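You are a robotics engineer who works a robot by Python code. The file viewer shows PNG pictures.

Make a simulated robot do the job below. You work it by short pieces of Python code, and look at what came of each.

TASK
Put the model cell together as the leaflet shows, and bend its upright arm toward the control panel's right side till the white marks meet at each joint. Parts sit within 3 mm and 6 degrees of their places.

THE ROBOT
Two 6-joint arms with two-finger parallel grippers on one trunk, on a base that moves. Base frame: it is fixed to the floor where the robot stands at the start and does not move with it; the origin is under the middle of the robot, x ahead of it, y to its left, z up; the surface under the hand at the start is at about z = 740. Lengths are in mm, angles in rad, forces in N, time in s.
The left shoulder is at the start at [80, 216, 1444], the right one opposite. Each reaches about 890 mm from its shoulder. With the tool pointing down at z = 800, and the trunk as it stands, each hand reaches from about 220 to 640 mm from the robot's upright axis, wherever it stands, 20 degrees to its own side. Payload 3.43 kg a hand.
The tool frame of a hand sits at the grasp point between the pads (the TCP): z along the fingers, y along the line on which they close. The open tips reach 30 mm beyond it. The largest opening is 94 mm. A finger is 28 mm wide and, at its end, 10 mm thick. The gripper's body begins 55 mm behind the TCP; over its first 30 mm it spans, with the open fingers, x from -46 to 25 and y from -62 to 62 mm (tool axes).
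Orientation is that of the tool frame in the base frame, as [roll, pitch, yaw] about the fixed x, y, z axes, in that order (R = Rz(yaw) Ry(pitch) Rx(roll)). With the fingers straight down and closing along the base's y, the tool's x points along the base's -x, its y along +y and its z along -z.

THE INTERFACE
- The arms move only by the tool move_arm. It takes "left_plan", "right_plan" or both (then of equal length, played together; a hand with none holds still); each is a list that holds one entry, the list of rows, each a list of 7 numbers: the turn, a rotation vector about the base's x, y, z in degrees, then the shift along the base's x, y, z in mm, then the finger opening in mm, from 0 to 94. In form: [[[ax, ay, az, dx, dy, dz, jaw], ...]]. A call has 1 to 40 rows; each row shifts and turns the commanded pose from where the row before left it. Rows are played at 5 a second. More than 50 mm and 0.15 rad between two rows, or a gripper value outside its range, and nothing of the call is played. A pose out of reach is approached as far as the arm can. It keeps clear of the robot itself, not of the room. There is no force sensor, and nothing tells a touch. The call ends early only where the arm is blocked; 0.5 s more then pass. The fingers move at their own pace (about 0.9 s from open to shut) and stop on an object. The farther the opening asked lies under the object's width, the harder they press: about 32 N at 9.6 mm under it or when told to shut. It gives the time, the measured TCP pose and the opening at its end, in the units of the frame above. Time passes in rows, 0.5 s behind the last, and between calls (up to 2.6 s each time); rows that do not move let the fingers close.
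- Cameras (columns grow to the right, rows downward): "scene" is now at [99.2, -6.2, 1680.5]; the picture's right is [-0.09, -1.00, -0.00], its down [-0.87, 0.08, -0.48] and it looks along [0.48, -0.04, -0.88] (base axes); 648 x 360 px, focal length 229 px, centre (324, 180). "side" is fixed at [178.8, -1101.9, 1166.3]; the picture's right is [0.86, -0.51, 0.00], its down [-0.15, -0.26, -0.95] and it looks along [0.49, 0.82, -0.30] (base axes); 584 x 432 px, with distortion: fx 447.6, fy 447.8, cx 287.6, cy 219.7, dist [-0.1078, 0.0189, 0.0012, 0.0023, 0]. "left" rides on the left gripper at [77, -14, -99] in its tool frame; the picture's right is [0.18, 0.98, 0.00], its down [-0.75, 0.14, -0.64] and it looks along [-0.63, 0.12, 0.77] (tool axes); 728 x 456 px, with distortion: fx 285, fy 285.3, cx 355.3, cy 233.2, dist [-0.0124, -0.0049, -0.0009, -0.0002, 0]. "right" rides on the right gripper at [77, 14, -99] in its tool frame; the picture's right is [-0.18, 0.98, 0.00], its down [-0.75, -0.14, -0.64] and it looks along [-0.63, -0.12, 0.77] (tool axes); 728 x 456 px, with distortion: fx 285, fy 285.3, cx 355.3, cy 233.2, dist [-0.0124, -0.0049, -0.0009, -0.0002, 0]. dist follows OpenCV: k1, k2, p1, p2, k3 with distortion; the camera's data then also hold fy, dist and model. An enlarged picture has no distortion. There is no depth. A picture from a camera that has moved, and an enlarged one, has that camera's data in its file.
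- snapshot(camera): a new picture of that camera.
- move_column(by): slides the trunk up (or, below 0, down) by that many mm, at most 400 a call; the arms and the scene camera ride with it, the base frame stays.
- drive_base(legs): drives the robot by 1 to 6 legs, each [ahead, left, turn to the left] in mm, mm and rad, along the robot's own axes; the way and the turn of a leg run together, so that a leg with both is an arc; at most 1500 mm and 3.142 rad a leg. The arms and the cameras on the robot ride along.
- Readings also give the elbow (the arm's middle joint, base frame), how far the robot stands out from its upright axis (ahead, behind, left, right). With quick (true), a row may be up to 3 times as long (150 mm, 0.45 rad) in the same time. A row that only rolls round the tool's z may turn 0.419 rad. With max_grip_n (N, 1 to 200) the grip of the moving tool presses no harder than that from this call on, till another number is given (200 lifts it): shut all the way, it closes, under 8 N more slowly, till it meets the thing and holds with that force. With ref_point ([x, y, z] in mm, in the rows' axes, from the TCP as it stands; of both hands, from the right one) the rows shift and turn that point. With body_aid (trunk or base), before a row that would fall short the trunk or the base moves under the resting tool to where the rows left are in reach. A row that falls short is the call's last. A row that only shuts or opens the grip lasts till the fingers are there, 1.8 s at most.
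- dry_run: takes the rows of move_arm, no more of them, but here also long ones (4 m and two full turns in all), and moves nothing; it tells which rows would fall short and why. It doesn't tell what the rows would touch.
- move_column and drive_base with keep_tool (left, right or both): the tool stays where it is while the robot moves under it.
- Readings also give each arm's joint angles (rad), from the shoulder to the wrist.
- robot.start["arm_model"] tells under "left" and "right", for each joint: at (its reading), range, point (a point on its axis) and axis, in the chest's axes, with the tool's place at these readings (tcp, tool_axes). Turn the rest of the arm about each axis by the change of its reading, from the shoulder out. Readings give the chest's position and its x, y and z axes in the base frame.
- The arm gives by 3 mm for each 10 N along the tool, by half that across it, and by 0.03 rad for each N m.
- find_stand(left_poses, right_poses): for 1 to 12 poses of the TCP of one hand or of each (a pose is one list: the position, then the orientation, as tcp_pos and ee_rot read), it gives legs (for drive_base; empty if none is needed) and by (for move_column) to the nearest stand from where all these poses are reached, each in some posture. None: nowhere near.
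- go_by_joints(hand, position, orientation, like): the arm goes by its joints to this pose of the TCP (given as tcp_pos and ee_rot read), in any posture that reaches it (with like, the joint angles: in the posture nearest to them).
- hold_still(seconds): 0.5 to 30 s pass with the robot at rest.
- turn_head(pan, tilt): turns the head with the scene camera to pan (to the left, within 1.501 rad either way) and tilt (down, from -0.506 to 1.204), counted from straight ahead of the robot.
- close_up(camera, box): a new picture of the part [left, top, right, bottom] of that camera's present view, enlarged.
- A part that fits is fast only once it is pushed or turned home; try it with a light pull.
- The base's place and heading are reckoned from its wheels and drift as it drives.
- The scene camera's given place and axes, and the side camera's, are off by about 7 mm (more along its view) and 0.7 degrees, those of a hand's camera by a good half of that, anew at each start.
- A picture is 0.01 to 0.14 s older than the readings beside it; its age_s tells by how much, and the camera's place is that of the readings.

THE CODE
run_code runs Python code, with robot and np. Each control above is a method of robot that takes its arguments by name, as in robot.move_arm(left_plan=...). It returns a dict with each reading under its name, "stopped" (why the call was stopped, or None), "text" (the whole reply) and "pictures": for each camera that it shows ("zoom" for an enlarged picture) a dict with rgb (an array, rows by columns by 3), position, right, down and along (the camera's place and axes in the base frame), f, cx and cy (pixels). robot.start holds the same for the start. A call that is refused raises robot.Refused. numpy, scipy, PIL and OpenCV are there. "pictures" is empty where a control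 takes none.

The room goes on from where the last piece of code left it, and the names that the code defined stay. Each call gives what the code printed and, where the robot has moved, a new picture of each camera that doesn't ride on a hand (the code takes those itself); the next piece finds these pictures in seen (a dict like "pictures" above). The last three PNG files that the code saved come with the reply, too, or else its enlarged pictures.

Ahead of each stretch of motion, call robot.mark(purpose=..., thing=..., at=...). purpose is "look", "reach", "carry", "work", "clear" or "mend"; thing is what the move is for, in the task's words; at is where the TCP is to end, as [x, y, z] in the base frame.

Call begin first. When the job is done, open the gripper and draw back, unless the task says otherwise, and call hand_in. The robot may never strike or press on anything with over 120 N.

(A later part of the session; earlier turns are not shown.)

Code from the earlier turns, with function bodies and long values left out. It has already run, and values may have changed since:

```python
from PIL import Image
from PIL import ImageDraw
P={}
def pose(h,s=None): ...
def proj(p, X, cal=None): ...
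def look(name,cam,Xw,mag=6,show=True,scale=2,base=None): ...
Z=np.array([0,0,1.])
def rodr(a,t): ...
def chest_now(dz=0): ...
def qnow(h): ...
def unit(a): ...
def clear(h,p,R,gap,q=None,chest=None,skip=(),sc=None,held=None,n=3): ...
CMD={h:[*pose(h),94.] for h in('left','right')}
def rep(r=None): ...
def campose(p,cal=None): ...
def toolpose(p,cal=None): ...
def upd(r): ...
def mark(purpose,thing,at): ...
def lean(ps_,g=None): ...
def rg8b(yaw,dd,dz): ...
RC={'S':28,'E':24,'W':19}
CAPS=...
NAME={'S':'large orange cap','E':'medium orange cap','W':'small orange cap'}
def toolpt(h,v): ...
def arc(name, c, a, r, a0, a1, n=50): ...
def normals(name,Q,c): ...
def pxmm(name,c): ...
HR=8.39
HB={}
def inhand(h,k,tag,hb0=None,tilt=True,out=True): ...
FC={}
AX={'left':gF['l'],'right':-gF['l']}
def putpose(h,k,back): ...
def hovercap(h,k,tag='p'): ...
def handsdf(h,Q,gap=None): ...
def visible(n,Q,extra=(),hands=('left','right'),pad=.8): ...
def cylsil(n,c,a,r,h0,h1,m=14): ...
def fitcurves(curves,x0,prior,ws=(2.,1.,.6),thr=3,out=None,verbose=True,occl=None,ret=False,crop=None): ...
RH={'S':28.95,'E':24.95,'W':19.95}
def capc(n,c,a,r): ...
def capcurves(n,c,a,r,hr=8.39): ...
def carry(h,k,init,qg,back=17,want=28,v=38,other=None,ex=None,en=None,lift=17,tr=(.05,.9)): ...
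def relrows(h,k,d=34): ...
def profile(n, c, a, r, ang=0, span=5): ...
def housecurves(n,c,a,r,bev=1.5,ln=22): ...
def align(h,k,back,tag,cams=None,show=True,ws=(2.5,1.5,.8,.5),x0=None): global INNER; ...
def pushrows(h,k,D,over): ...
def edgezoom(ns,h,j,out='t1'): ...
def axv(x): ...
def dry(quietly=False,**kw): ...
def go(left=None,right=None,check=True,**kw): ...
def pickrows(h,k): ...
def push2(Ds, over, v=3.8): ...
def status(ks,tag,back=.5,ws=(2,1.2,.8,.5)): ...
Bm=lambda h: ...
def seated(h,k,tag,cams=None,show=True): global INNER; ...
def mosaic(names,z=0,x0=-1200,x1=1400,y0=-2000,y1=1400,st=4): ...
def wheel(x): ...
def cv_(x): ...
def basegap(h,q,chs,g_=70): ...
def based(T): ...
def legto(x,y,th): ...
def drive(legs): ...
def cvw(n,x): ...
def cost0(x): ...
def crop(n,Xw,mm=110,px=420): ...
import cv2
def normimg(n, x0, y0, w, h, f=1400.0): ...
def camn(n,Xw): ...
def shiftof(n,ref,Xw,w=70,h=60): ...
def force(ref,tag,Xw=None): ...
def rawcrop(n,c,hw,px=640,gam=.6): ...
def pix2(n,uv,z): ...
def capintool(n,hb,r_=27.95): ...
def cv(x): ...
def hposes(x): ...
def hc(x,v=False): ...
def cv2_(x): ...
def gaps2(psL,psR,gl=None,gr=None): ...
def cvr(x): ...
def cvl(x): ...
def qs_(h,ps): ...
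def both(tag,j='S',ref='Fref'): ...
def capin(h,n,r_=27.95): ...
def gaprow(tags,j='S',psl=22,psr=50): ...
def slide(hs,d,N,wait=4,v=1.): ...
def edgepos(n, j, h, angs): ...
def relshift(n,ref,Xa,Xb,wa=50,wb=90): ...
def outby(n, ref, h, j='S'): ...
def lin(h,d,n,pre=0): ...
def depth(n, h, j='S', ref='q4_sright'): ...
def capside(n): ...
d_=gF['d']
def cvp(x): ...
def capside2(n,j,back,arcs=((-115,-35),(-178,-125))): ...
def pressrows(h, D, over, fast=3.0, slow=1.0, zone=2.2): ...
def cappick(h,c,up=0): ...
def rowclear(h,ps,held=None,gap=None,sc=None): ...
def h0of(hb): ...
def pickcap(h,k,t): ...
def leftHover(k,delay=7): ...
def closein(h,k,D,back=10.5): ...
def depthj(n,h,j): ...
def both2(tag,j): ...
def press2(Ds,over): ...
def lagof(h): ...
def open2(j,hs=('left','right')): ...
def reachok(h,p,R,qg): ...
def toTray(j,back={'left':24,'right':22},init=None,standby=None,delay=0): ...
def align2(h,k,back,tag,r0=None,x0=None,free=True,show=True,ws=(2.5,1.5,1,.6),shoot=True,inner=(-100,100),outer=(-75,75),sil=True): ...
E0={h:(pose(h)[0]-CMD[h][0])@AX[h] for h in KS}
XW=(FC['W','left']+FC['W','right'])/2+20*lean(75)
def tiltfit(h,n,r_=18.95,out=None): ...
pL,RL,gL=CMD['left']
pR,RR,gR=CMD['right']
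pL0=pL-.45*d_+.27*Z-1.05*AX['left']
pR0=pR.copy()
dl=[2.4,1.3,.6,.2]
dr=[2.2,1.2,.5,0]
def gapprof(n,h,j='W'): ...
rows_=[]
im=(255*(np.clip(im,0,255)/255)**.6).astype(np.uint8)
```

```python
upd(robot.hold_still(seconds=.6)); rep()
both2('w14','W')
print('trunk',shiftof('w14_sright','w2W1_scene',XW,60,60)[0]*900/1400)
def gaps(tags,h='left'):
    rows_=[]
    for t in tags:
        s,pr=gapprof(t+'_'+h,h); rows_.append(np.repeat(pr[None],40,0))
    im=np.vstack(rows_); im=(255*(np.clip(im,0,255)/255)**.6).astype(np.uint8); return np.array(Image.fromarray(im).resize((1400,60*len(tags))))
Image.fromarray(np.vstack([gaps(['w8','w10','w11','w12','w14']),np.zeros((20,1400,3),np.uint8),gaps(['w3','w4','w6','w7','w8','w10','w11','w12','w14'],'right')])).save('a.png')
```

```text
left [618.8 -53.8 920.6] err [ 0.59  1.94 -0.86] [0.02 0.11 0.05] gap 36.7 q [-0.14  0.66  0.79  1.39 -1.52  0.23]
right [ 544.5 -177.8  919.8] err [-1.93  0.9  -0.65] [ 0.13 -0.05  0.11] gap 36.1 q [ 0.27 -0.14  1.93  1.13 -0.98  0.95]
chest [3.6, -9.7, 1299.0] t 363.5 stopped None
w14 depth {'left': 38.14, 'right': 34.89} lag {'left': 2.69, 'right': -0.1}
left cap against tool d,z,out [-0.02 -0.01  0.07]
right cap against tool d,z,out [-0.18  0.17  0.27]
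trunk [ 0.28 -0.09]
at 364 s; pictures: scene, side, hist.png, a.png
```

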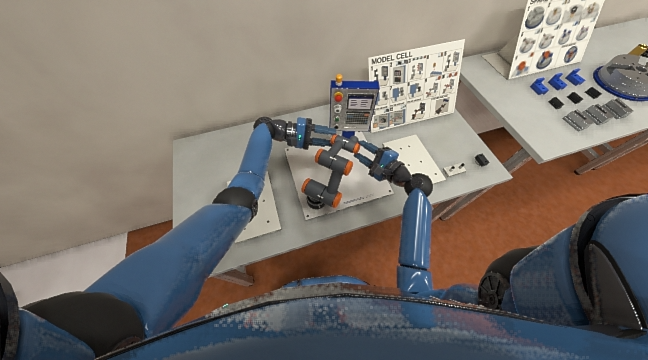

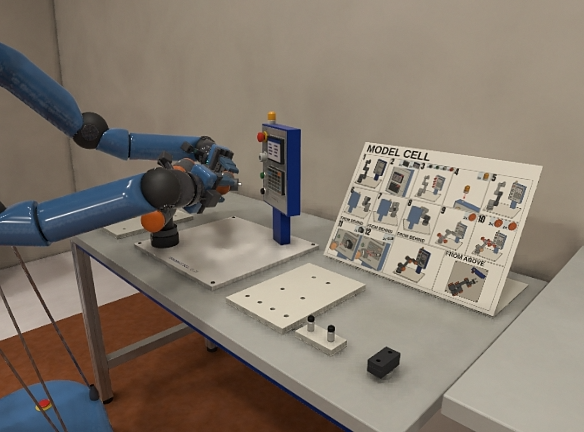

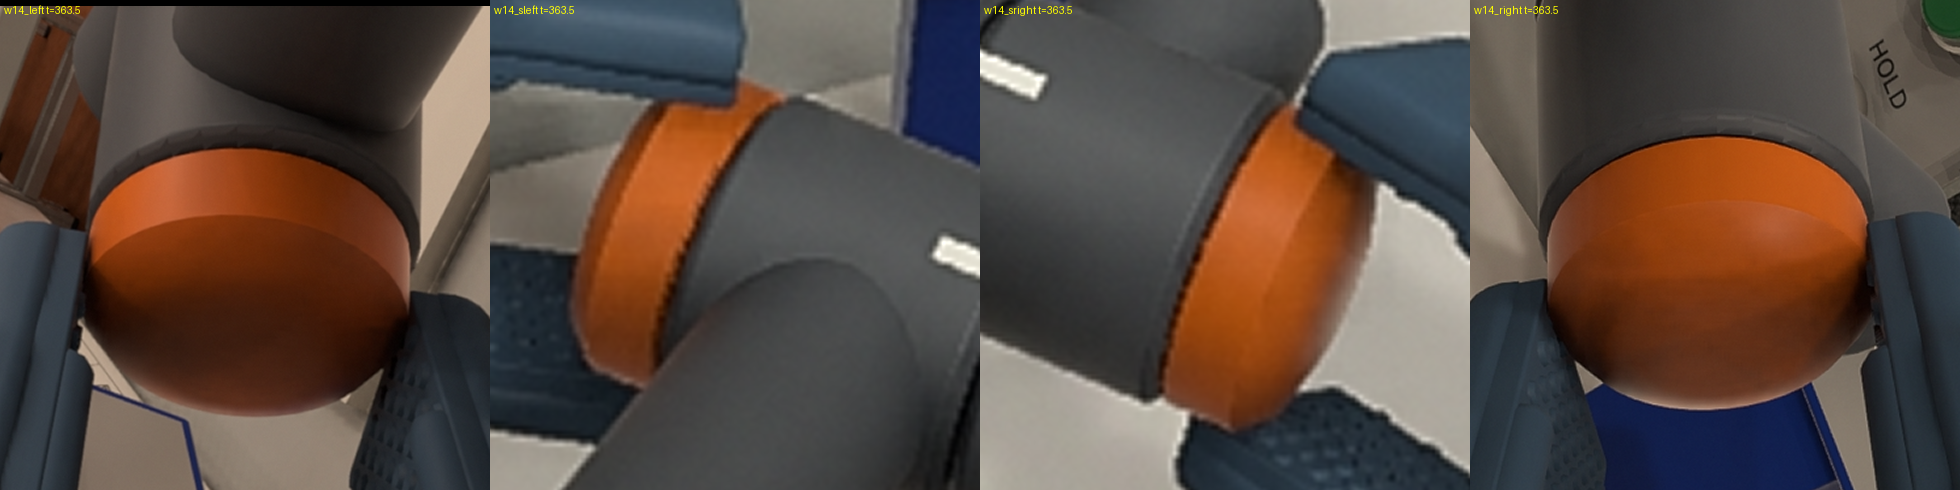

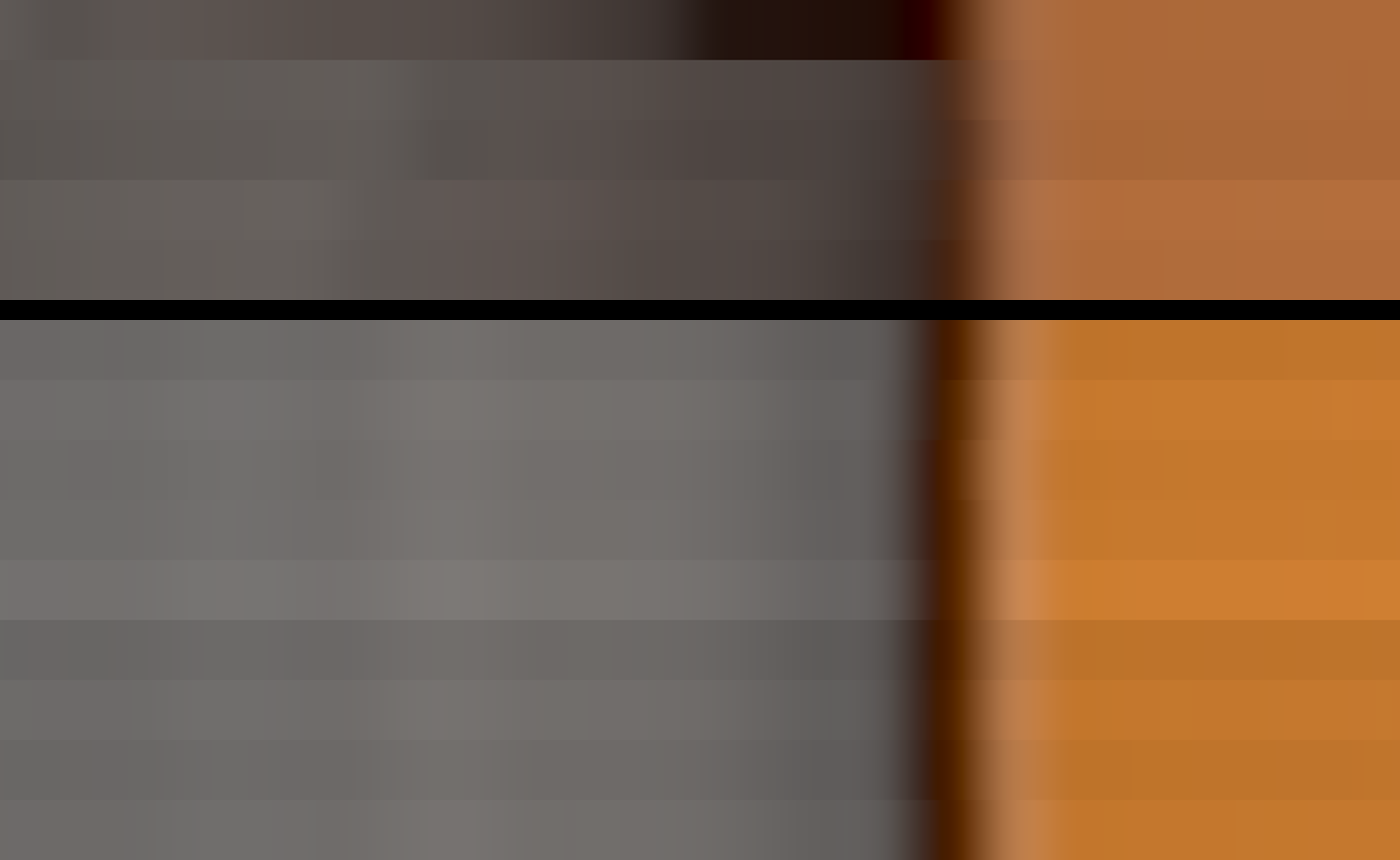

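```python
ks=list(P); i=ks.index('w0W2_left'); print([(k,round(P[k]['state'].get('time_s',0))) for k in ks[i-75:i]])
t,R=pose('left'); print(np.array([d_,Z,AX['left']])@R)
print(clear('left',t,R,36.7,qnow('left'),chest_now(),n=8))
look('g_EL','scene',FC['E','left'],6,False); look('g_SL','scene',FC['S','left'],6,False)
a=[crop(n,FC[j,h]+RC[j]*lean(70),24,480) for n,j,h in(('w10_sleft','W','left'),('w14_sleft','W','left'),('g_EL','E','left'),('g_SL','S','left'))]
Image.fromarray(np.hstack(a)).point(lambda v:int(255*(v/255)**.7)).save('a.png')
```

```text
[('rpn_S1', 295), ('pn_l2', 297), ('pn_s2', 297), ('rpo_S1', 297), ('rpq2_S1', 299), ('rpr2_S1', 300), ('r0S1_right', 302), ('r0S1_scene', 302), ('r0S1_side', 302), ('r1S1_right', 302), ('r1S1_scene', 302), ('lg2_S2', 304), ('r2S1_right', 304), ('r2S1_scene', 304), ('r2_side', 304), ('lg1_S2', 305), ('F_r3', 307), ('r3_left', 307), ('r3_sleft', 307), ('r3_right', 307), ('r3_sright', 307), ('r3_side', 307), ('F_r4', 308), ('r4_left', 308), ('r4_sleft', 308), ('r4_right', 308), ('r4_sright', 308), ('F_r5', 309), ('r5_left', 309), ('r5_sleft', 309), ('r5_right', 309), ('r5_sright', 309), ('F_r6', 310), ('r6_left', 310), ('r6_sleft', 310), ('r6_right', 310), ('r6_sright', 310), ('r6_side', 310), ('rp_E1', 315), ('rd_E1', 316), ('rc_E1', 317), ('lp_E2', 322), ('ld_E2', 324), ('lc_E2', 324), ('le0_E2', 329), ('re0_E1', 329), ('e0E2_left', 329), ('e0E2_scene', 329), ('e0E1_right', 329), ('e0E1_scene', 329), ('e1E2_left', 330), ('e1E2_scene', 330), ('e1E1_right', 330), ('e1E1_scene', 330), ('e1_side', 330), ('e2_left', 331), ('e2_sleft', 331), ('e2_right', 331), ('e2_sright', 331), ('e3_left', 332), ('e3_sleft', 332), ('e3_right', 332), ('e3_sright', 332), ('e4_left', 333), ('e4_sleft', 333), ('e4_right', 333), ('e4_sright', 333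), ('rp_W1', 339), ('rd_W1', 340), ('rc_W1', 341), ('lp_W2', 347), ('ld_W2', 348), ('lc_W2', 349), ('lw0_W2', 353), ('rw0_W1', 353)]
[[-0.81 -0.38  0.44]
 [ 0.33 -0.93 -0.18]
 [-0.48  0.   -0.88]]
[(4.0, 'fing', 'mwr'), (14.0, 'fing', 'mfo'), (45.3, 'fing', 'mfl'), (54.0, 'cam', 'mel'), (56.2, 'fing', 'bsil'), (56.7, 'fing', 'bgrn'), (61.8, 'body', 'mel'), (61.9, 'fing', 'mel')]
at 364 s; pictures: a.png
```

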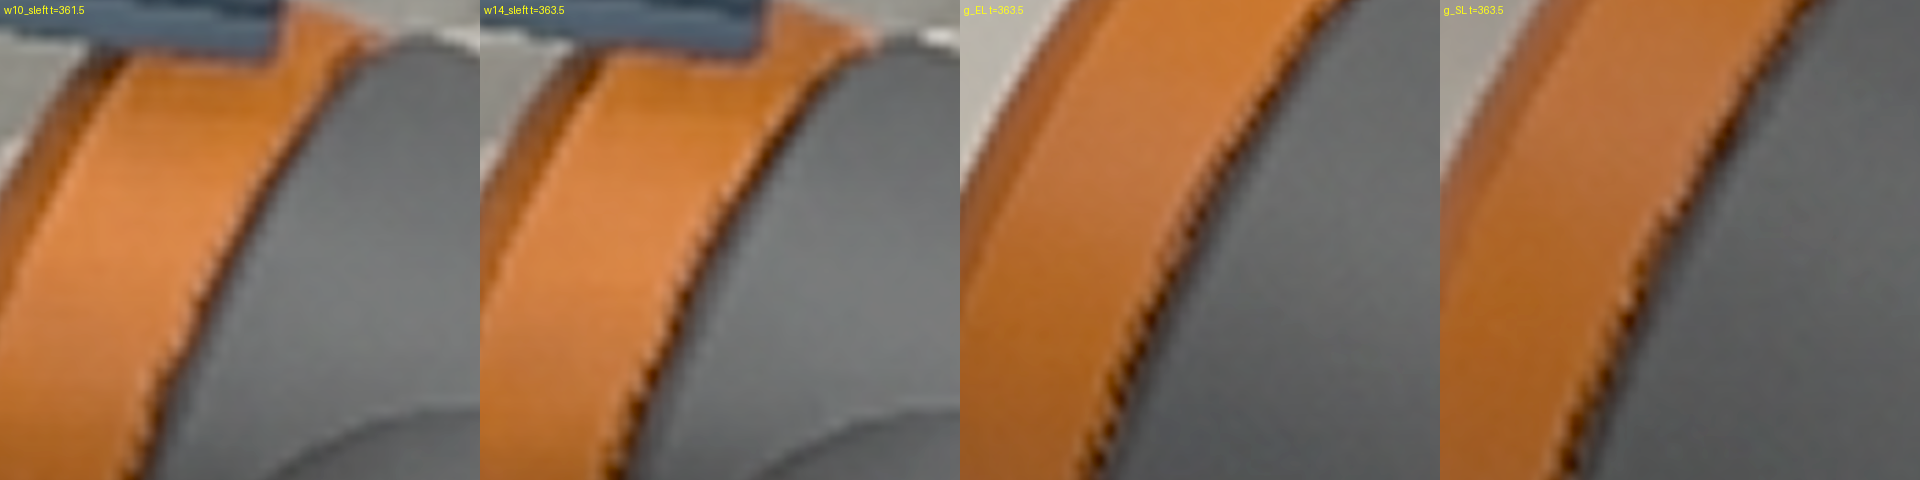

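```python
for j,tags in(('S',['r3','r4','r5','r6']),('E',['e2','e3','e4'])):
    for t in tags:
        st=P[t+'_left']['state']; print(t,round(st['time_s'],1),{h:depthj(f'{t}_s{h}',h,j) for h in('left','right')},[np.round(toolpose(P[t+'_'+h])[0]@AX[h],2) for h in('left','right')])
look('g_ER','scene',FC['E','right']-15*AX['right'],6,False);look('g_EL2','scene',FC['E','left']-15*AX['left'],6,False);look('g_SL2','scene',FC['S','left']-15*AX['left'],6,False);look('g_SR','scene',FC['S','right']-15*AX['right'],6,False)
print('now E',depthj('g_EL2','left','E'),depthj('g_ER','right','E'),'S',depthj('g_SL2','left','S'),depthj('g_SR','right','S'))
a=[rawcrop(t+'_left',camn('e2_left',FC['E','left']+24*lean(22)*0+toolpose(P['e2_left'])[1][:,0]*20),.09,600) for t in('e2','e3','e4')]
b=[rawcrop(t+'_left',camn('w10_left',FC['W','left']+toolpose(P['w10_left'])[1][:,0]*16),.09,600) for t in('w10','w11','w14')]
Image.fromarray(np.vstack([np.hstack(a),np.hstack(b)])).point(lambda v:int(255*(v/255)**.65)).save('a.png')
```

```text
r3 307.1 {'left': 61.22, 'right': 44.75} [np.float64(297.48), np.float64(-122.35)]
r4 308.3 {'left': 61.23, 'right': 45.04} [np.float64(297.53), np.float64(-122.06)]
r5 309.1 {'left': 61.15, 'right': 45.06} [np.float64(297.52), np.float64(-121.65)]
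r6 310.1 {'left': 61.26, 'right': 45.0} [np.float64(298.59), np.float64(-121.63)]
e2 331.3 {'left': 42.96, 'right': 44.74} [np.float64(280.13), np.float64(-120.88)]
e3 332.3 {'left': 43.11, 'right': 44.89} [np.float64(280.57), np.float64(-120.47)]
e4 333.3 {'left': 43.21, 'right': 45.07} [np.float64(280.95), np.float64(-118.95)]
now E 43.2 45.06 S 61.27 45.05
at 364 s; pictures: a.png
```

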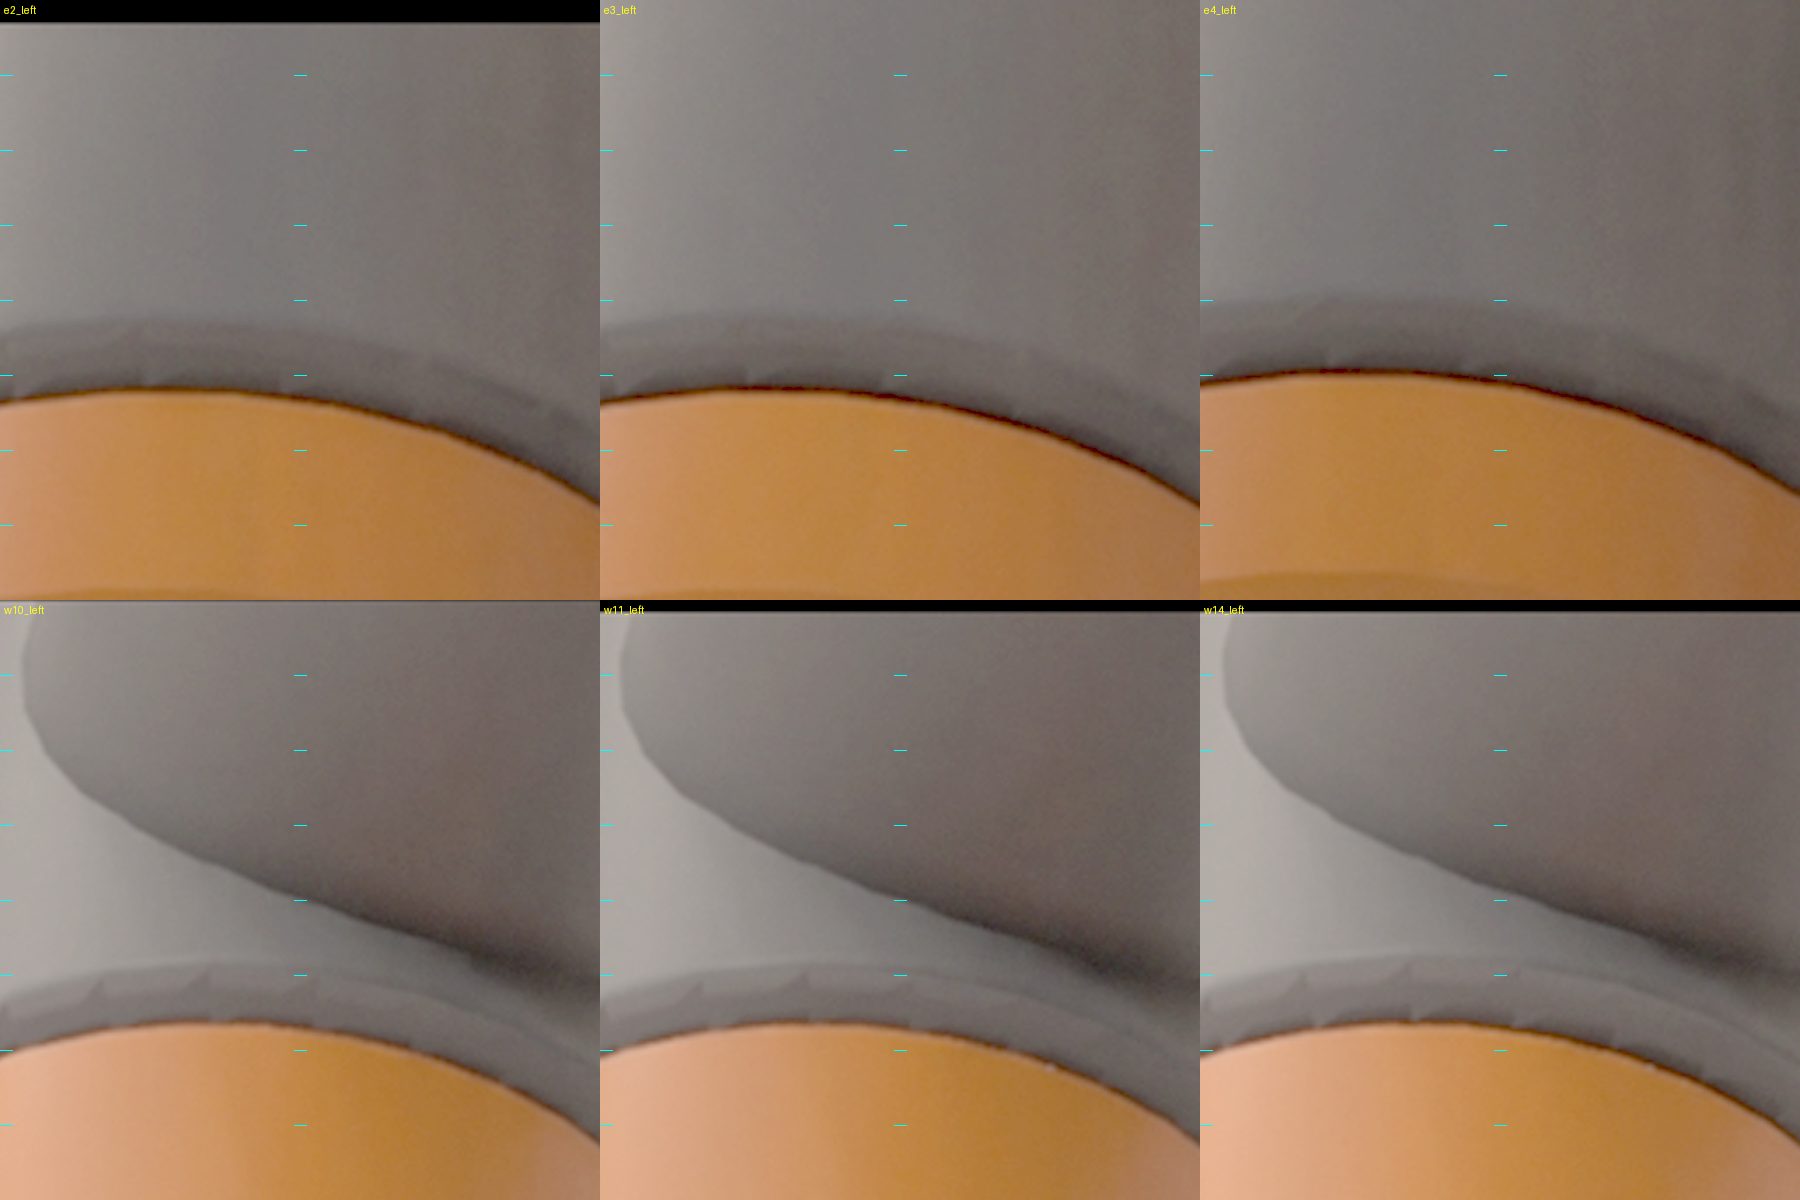

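```python
open2('W')
both2('w15','W')
```

```text
left [618.4 -55.2 922.9] err [0.19 0.54 1.44] [0.02 0.11 0.05] gap 48.4 q [-0.14  0.66  0.79  1.39 -1.52  0.23]
right [ 545.3 -177.9  921.4] err [-1.13  0.8   0.95] [ 0.13 -0.05  0.11] gap 48.2 q [ 0.27 -0.14  1.93  1.13 -0.98  0.95]
chest [3.5, -10.1, 1299.0] t 364.9 stopped None
w15 depth {'left': 41.96, 'right': 34.92} lag {'left': 1.28, 'right': -0.44}
left cap against tool d,z,out [-3.77  1.42  3.48]
right cap against tool d,z,out [-0.71  0.24  0.13]
at 365 s; pictures: scene, side, hist.png
```

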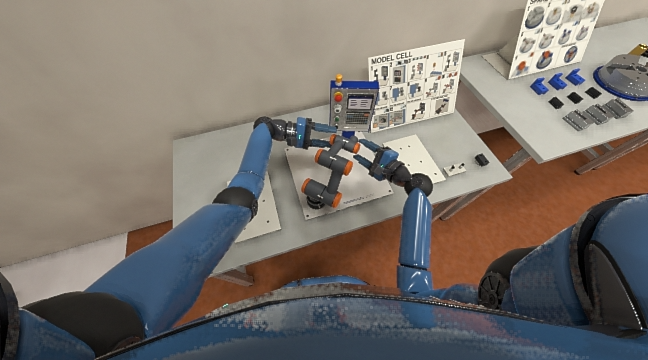

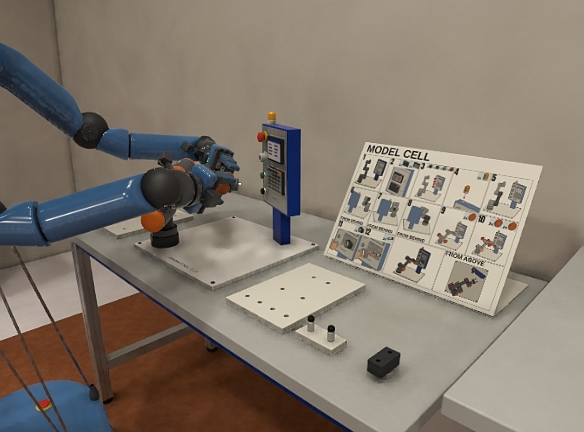

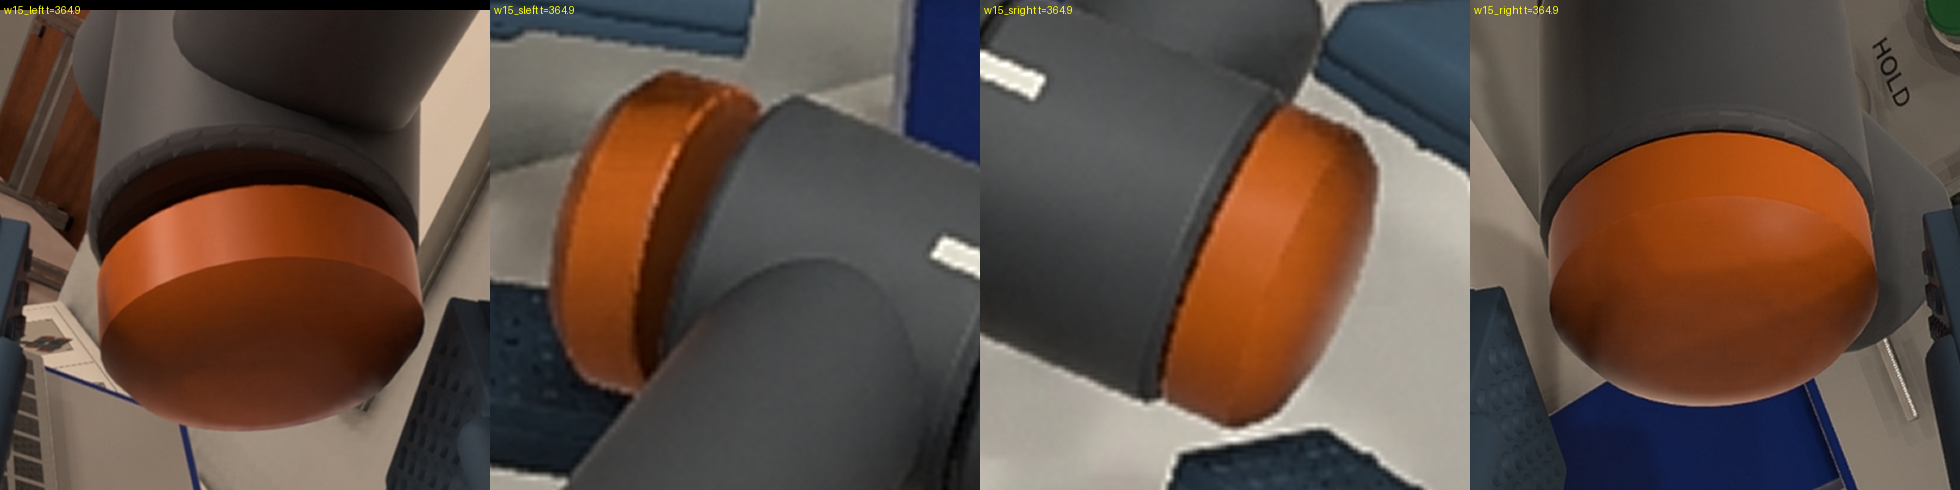

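```python
print(CAPS)
h='left'; nh,ns='w15_left','w15_sleft'
# scene picture offset from the housing, hand picture offset from the earlier seat
t,R=toolpose(P[nh]); cc=t+R@HB[h][0]; r_=18.95
def capw(x): 
    a=rodr(d_,np.radians(x[3]))@rodr(Z,np.radians(x[4]))@AX[h]; return x[:3]@np.array([d_,Z,AX[h]]),a
def ov(x,dome=4.5):
    tiles=[]
    for n,c0 in((nh,cc-.3*AX[h]),(ns,FC['W',h]+np.array([-.91,.97,-.39]))):
        D,a=capw(x); c=c0+D; p=P[n]; ce=proj(p,c+4*a); k=700/(58*pxmm(n,c)); sc_=p['scale']; hw=350/k
        im=Image.fromarray(p['rgb']).transform((700,700),Image.AFFINE,(1/k/sc_,0,(ce[0]-hw)/sc_,0,1/k/sc_,(ce[1]-hw)/sc_),Image.BICUBIC).point(lambda v:int(255*(v/255)**.7)); dr=ImageDraw.Draw(im)
        Rd=(r_**2+dome**2)/2/dome
        for rr,hh in[(r_,0),(r_,HR)]+[(q,HR+dome-Rd+np.sqrt(Rd**2-q*q)) for q in(14,9,4)]:
            dr.line([tuple(q) for q in (proj(p,arc(n,c+hh*a,a,rr,0,360,80))-ce+hw)*k],fill=(0,255,255))
        for rr,hh in[(18.45,0),(19.95,-1.5)]: dr.line([tuple(q) for q in (proj(p,arc(n,c0+hh*AX[h],AX[h],rr,-100,100,80))-ce+hw)*k],fill=(255,255,0))
        tiles.append(np.array(im))
    return np.hstack(tiles)
print(np.cross(d_,AX['left']))
Image.fromarray(ov([0,-.7,4.2,-12,0])).save('a.png')
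```

```text
{'S1': (193.85, 139.9, 28), 'S2': (193.85, 223.9, 28), 'E1': (108.87, 139.9, 24), 'E2': (108.87, 223.9, 24), 'W1': (23.9, 139.9, 19), 'W2': (23.9, 223.9, 19)}
[0. 0. 1.]
at 365 s; pictures: a.png
```

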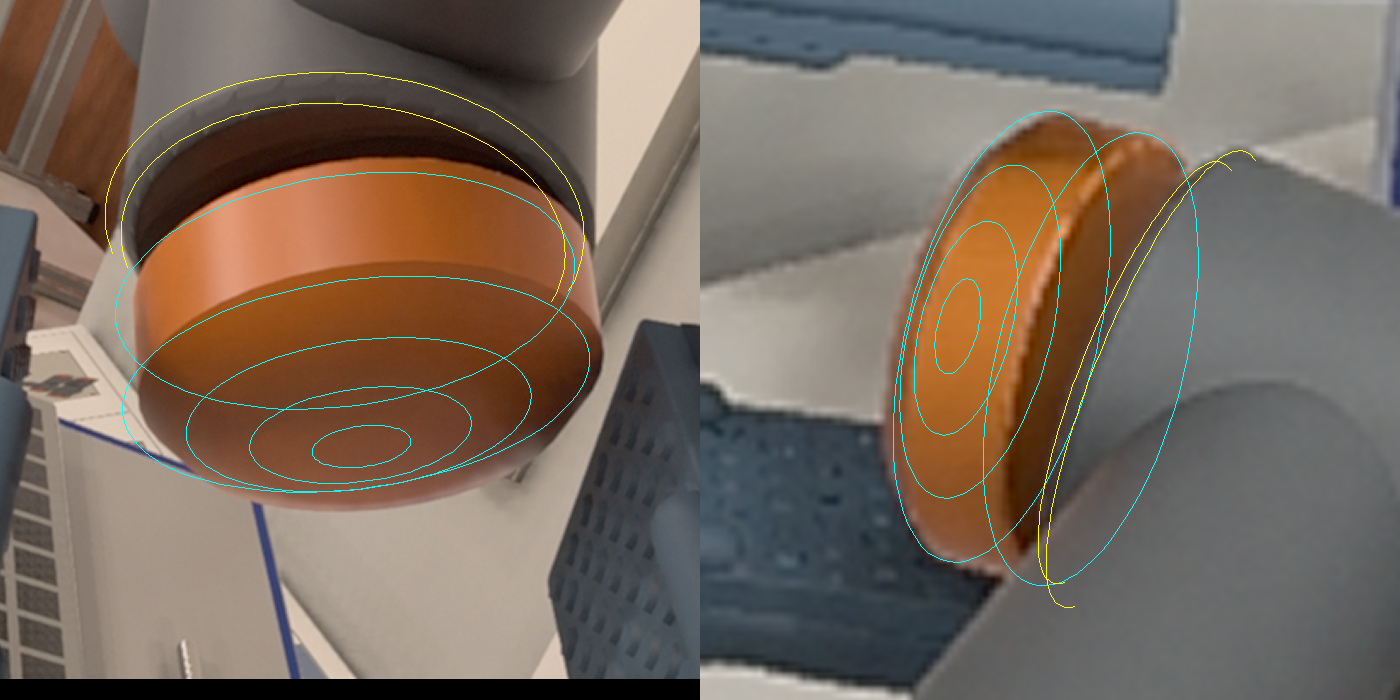

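```python
B_=np.array([d_,Z,AX['left']]); a0=AX['left']
def domesil(n,c,a,r,hd,m=40):
    Rd=(r*r+hd*hd)/2/hd; O=c+(HR+hd-Rd)*a; cp=campose(P[n])[0]; v=cp-O; D=np.linalg.norm(v); v/=D
    e1=unit(a-(a@v)*v); e2=np.cross(v,e1); rs=Rd*np.sqrt(1-(Rd/D)**2); cs=O+v*Rd*Rd/D
    t=np.radians(np.linspace(-12,12,m)); return cs+rs*(np.outer(np.cos(t),e1)+np.outer(np.sin(t),e2))
def cur(x):
    D,a=capw(x[:5]); ch=cc-.3*a0+x[5:8]@B_; cs=FC['W','left']+np.array([-.91,.97,-.39])+x[8:11]@B_; e=ch+D; es=cs+D
    o=[(nh,arc(nh,ch,a0,18.45,-80,80,40),ch,'any',1),(nh,arc(nh,ch-1.5*a0,a0,19.95,-70,70,30),ch,'any',.5)]+[(nh,Q,ch-8*a0,'any',1) for Q in cylsil(nh,ch,a0,19.95,-1.5,-8,8)]
    o+=capcurves(nh,e,a,r_,HR)+[(nh,Q,e+4*a,'any',1) for Q in cylsil(nh,e,a,r_,1,HR-1,6)]
    o+=[(ns,Q,cs-8*a0,'any',1) for Q in cylsil(ns,cs,a0,19.95,-2.5,-27,14)[:1]]+[(ns,arc(ns,cs,a0,18.45,-55,55,24),cs-20*a0,'any',1)]
    o+=[(ns,arc(ns,es+.3*a,a,r_,-70,70,24),es-30*a,'any',.7),(ns,arc(ns,es+HR*a,a,r_,-70,70,24),es-30*a,'any',.7)]+[(ns,Q,es+4*a,'any',1) for Q in cylsil(ns,es,a,r_,1,HR-1,6)]
    return o
xt=fitcurves(cur,[0,-.7,3.4,-11,0, -.3,-1.1,.4, 0,0,0],lambda x:np.r_[x[5:8]*.03,x[8:11]*.05],ws=(1.2,.8,.6,.4),out=[nh,ns])
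# dome height from the right cap
t2,R2=toolpose(P['w14_right']); c2=t2+R2@HB['right'][0]; a2=R2@HB['right'][1]
for hd0 in(4.5,6):
    print(fitcurves(lambda x:capcurves('w14_right',c2+x[:3],a2,r_,HR)+[('w14_right',domesil('w14_right',c2+x[:3],a2,r_,x[3]),c2+4*a2,'any',1)],[0,0,0,hd0],lambda x:[0.],ws=(1.5,1,.6),out=['w14_right']))
```

```text
fit [-0.07 -1.05  3.36 -9.99  0.32 -0.17 -1.09 -0.5   0.55 -0.13 -0.87] n [34, 26, 8, 8, 50, 50, 6, 6, 14, 24, 23, 19, 6, 5] med res 0.056
fit [-0.39 -0.18  0.22  3.19] n [50, 34, 36] med res 0.033
[-0.39 -0.18  0.22  3.19]
fit [-0.32 -0.15  0.18  9.21] n [50, 35, 40] med res 0.023
[-0.32 -0.15  0.18  9.21]
at 365 s; pictures: f_w15_left.png, f_w14_right.png
```

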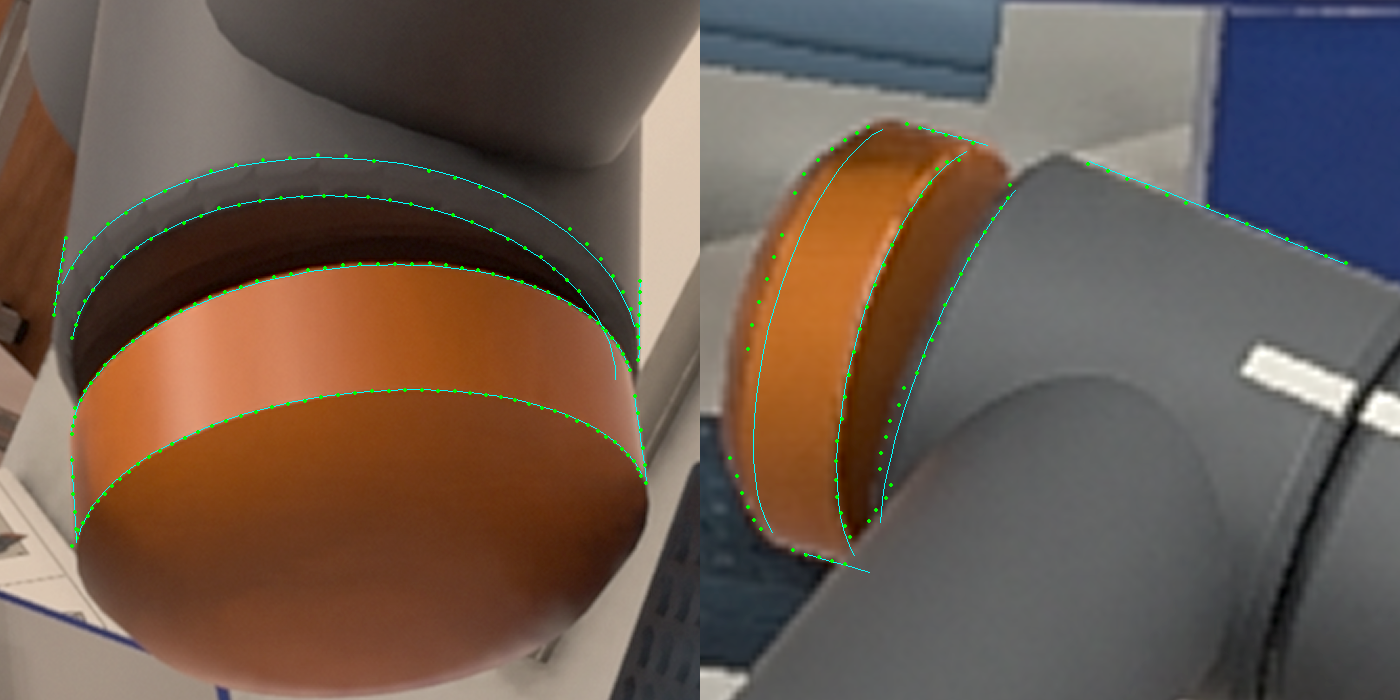

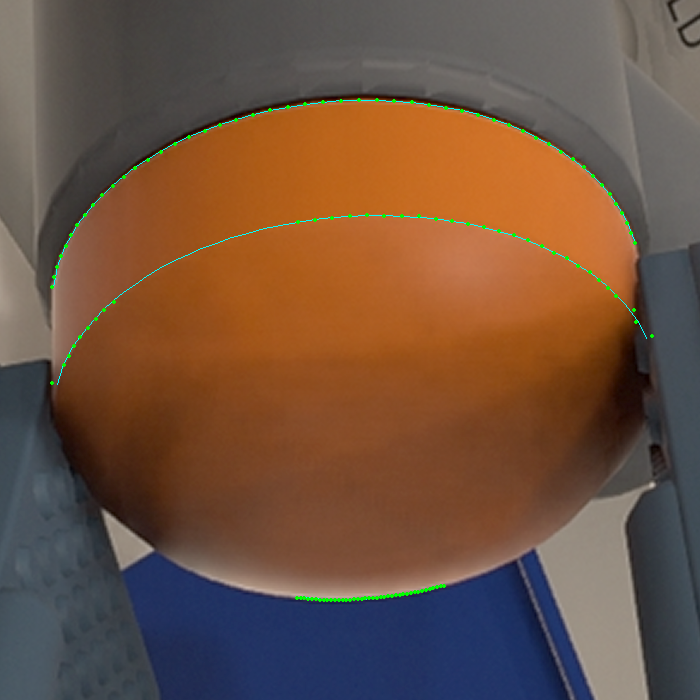

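```python
n2='w15_right'; t2,R2=toolpose(P[n2]); c2=t2+R2@HB['right'][0]; a2=R2@HB['right'][1]
def cur2(x):
    c=c2+x[:3]; cs=FC['W','right']+x[5:8]
    return capcurves(n2,c,a2,r_,HR)+[(n2,arc(n2,c+x[4]*a2,a2,x[3],135,225,30),c+4*a2,'any',1)]
xr=fitcurves(cur2,[0,0,0,14,12.5,0,0,0],lambda x:x[5:8],ws=(1.5,1,.6),out=[n2])
def prof_ov(n,c,a,rings,mm=50):
    p=P[n]; ce=proj(p,c+6*a); k=700/(mm*pxmm(n,c)); sc_=p['scale']; hw=350/k
    im=Image.fromarray(p['rgb']).transform((700,700),Image.AFFINE,(1/k/sc_,0,(ce[0]-hw)/sc_,0,1/k/sc_,(ce[1]-hw)/sc_),Image.BICUBIC).point(lambda v:int(255*(v/255)**.7)); dr=ImageDraw.Draw(im)
    for rr,hh in rings: dr.line([tuple(q) for q in (proj(p,arc(n,c+hh*a,a,rr,0,360,80))-ce+hw)*k],fill=(0,255,255))
    return np.array(im)
D,a=capw(xt[:5]); cs=FC['W','left']+np.array([-.91,.97,-.39])+xt[8:11]@B_
rings=[(r_,0),(r_,HR),(xr[3],xr[4]),(.5,14)]
look('w15_side','side',FC['W','right'],6,False)
Image.fromarray(np.hstack([prof_ov(ns,cs+D,a,rings),prof_ov(nh,cc-.3*a0+xt[5:8]@B_+D,a,rings),crop('w15_sright',FC['W','right']+6*AX['right'],50,700)])).save('a.png')
```

```text
fit [-0.66  0.27  0.23 16.   11.95  0.    0.    0.  ] n [50, 35, 30] med res 0.016
at 365 s; pictures: f_w15_right.png
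```

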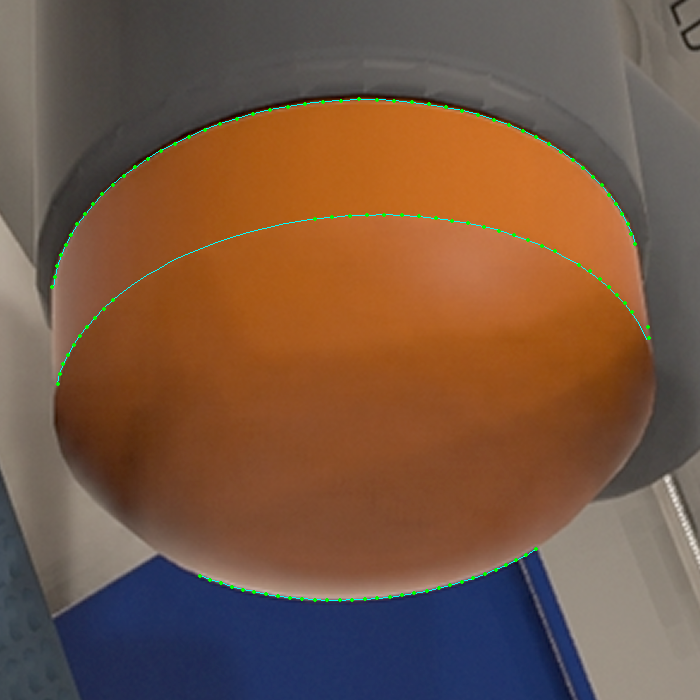

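```python
Image.fromarray(np.hstack([prof_ov(ns,cs+D,a,rings),prof_ov(nh,cc-.3*a0+xt[5:8]@B_+D,a,rings),crop('w15_sright',FC['W','right']+6*AX['right'],50,700)])).save('b.png')
```

```text
at 365 s; pictures: none, as the robot has not moved
```

```python
Image.open('b.png').resize((1890,630)).save('a.png')
```

```text
at 365 s; pictures: a.png
```

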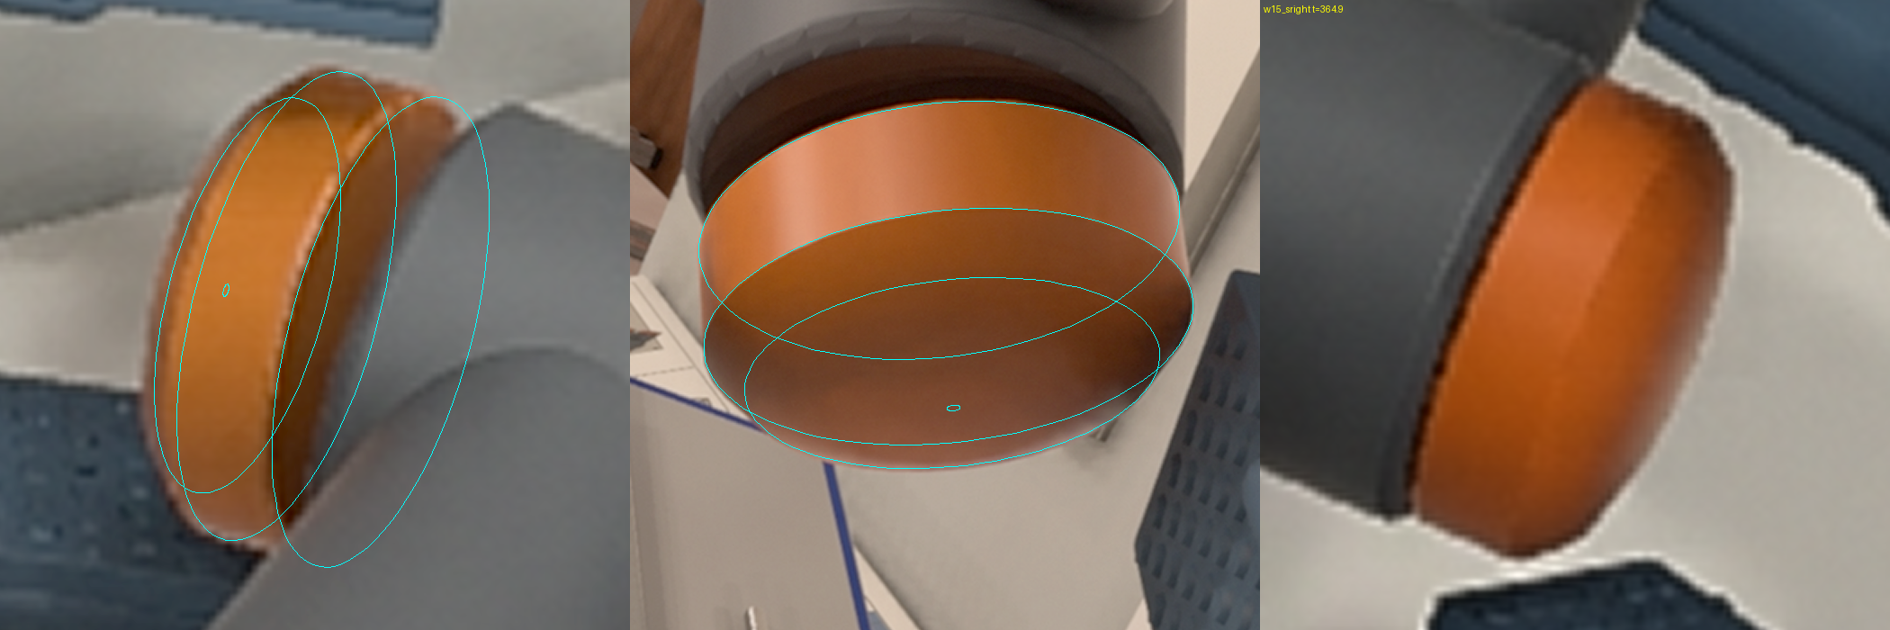

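```python
TIP=np.array([13.7,0,30.])
# face centres in each tool frame, now
t,R=toolpose(P['w15_left']); faceT={'left':R.T@(cc-.3*a0+xt[5:8]@B_-t)}
faceT['right']=R2.T@(c2+xr[:3]-.6*a2-t2)
P0={}
for h in('left','right'):
    p,R,g=CMD[h]; off=R@(TIP-faceT[h]); print(h,'tip from the face centre d,z,out',(np.array([d_,Z,AX[h]])@off).round(2)); P0[h]=p-off   # command that puts the tip corner on the face centre
def tp(h,out,dz=0,g=10.): return (P0[h]+out*AX[h]+dz*Z,CMD[h][1],g)
pl,Rl,gl=CMD['left']; pr_,Rr,gr=CMD['right']
L=[(pl+4*AX['left']-.7*Z,Rl,gl),(pl+11*AX['left']-2*Z,Rl,gl),(pl+17.5*AX['left']-3*Z,Rl,gl),tp('left',24,-3,gl),tp('left',24,-3),tp('left',21.5,-3),tp('left',19.6,-3),tp('left',18.3,-2.3),tp('left',17.1,-1.5),tp('left',16,-.8),tp('left',15.1,-.2),tp('left',15.1,-.2)]
Rr_=[(pr_+3*AX['right'],Rr,gr),(pr_+8*AX['right'],Rr,gr),(pr_+13*AX['right'],Rr,gr),tp('right',19.5,0,gr),tp('right',19.5)]+[tp('right',x) for x in(18.7,18,17.3,16.6,16,15.5,15.5)]
mark('mend',NAME['W'],L[-1][0]); go(left=L,right=Rr_)
def both3(tag,j):
    for h in('left','right'): look(f'{tag}_{h}',h,FC[j,h]+5*AX[h],2.6*min(1.3,28/RC[j]),False); look(f'{tag}_s{h}','scene',FC[j,h]-15*AX[h],6,False)
    Image.fromarray(np.hstack([crop(n,FC[j,h]+5*AX[h],RH[j]*3.1,490) for n,h in((f'{tag}_left','left'),(f'{tag}_sleft','left'),(f'{tag}_sright','right'),(f'{tag}_right','right'))])).save('hist.png')
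    print(tag,'depth',{h:depthj(f'{tag}_s{h}',h,j) for h in('left','right')},'lag',{h:round(lagof(h),2) for h in E0},'trunk',shiftof(tag+'_sright','w2W1_scene',XW,60,60)[0]*900/1400)
both3('x0','W')
```

```text
left tip from the face centre d,z,out [-2.77  2.23  3.3 ]
right tip from the face centre d,z,out [-2.23  1.47  3.2 ]
left [627.1 -45.7 920. ] err [0.36 1.42 0.97] [0.13 0.11 0.13] gap 9.1 q [-0.12  0.7   0.7   1.39 -1.53  0.18]
right [ 540.4 -189.3  919.6] err [-1.5   1.06  0.62] [ 0.13 -0.05  0.11] gap 9.9 q [ 0.31 -0.14  1.93  1.15 -1.02  0.93]
chest [3.4, -10.1, 1299.0] t 368.4 stopped None
x0 depth {'left': 38.1, 'right': 34.89} lag {'left': 2.13, 'right': -0.46} trunk [-0.09 -0.13]
at 368 s; pictures: scene, side, hist.png
```

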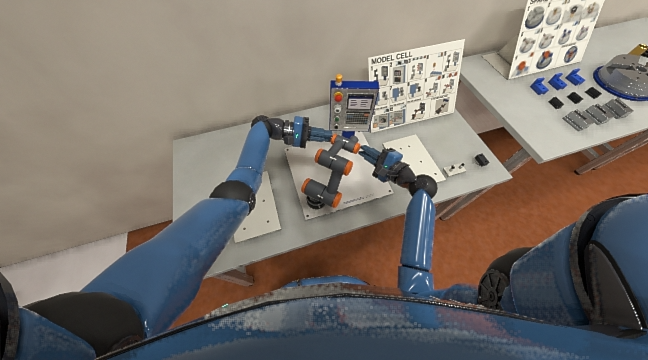

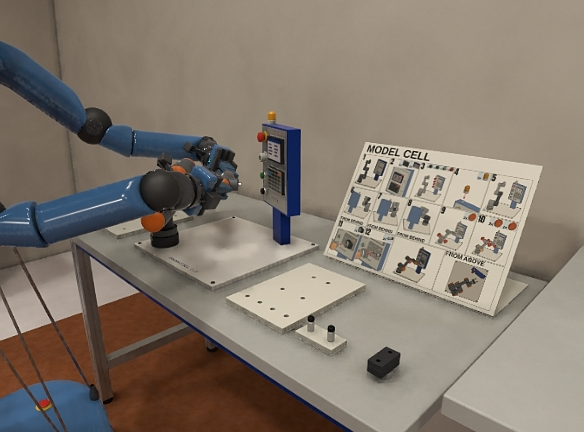

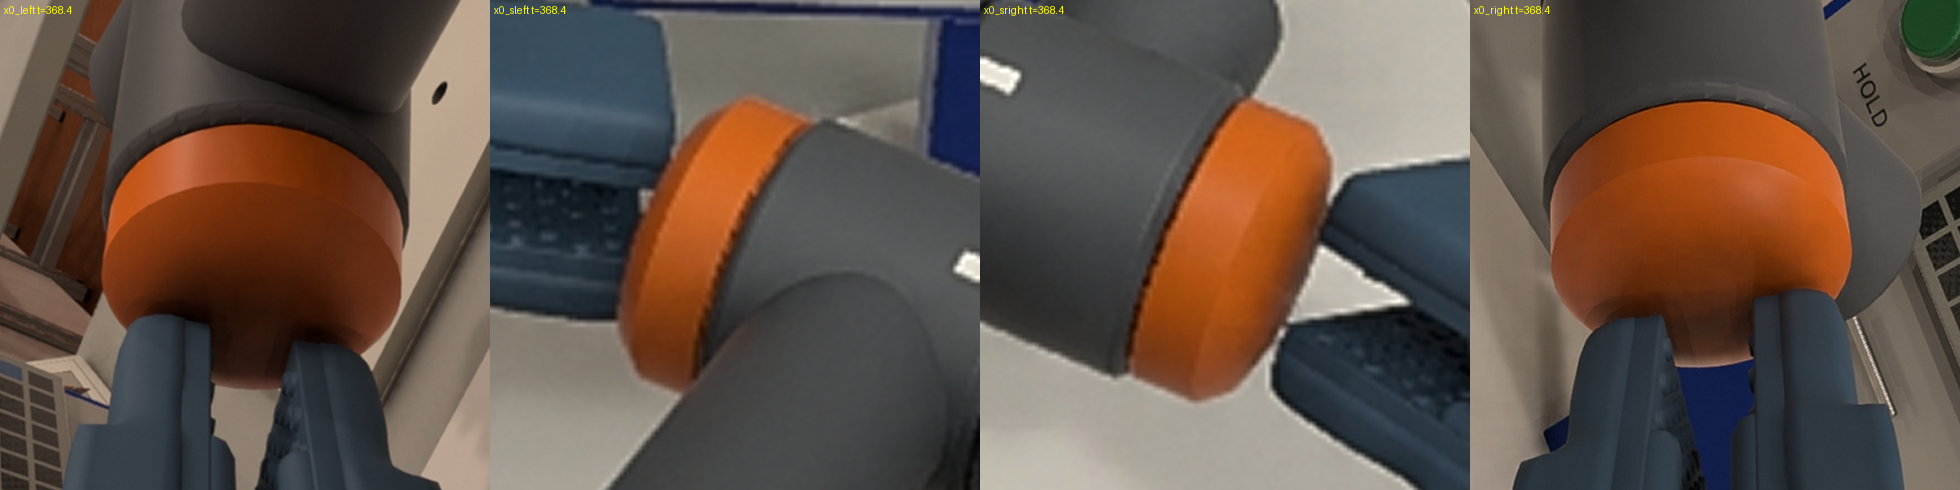

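```python
def CF(h,F,R=None):
    R=CMD[h][1] if R is None else R; z=R[:,2]; return .3*(F@z)*z+.15*(F-(F@z)*z)
def pz(h,on,f): p,R,g=tp(h,on); return (p+CF(h,-f*AX[h]),R,g)
fs=[2,5,8,10.5,12,12,12,7,2]
L=[pz('left',15.2,f) for f in fs]+[tp('left',x) for x in(16.2,17.3,18.3,18.3,18.3)]
Rr_=[pz('right',14.9,f) for f in fs]+[tp('right',x) for x in(15.9,17,18,18,18)]
mark('work',NAME['W'],L[5][0]); go(left=L,right=Rr_)
both3('x1','W')
```

```text
left [628.2 -42.9 918.4] err [-0.21  1.49 -0.83] [0.13 0.11 0.07] gap 9.1 q [-0.12  0.71  0.68  1.39 -1.54  0.17]
right [ 539.8 -191.   919.9] err [-0.8   1.49  0.92] [ 0.18 -0.02 -0.01] gap 9.9 q [ 0.32 -0.14  1.93  1.15 -1.03  0.93]
chest [3.6, -10.1, 1299.0] t 371.3 stopped None
x1 depth {'left': 38.32, 'right': 34.9} lag {'left': 1.89, 'right': -1.2} trunk [-0.08 -0.11]
at 371 s; pictures: scene, side, hist.png
```

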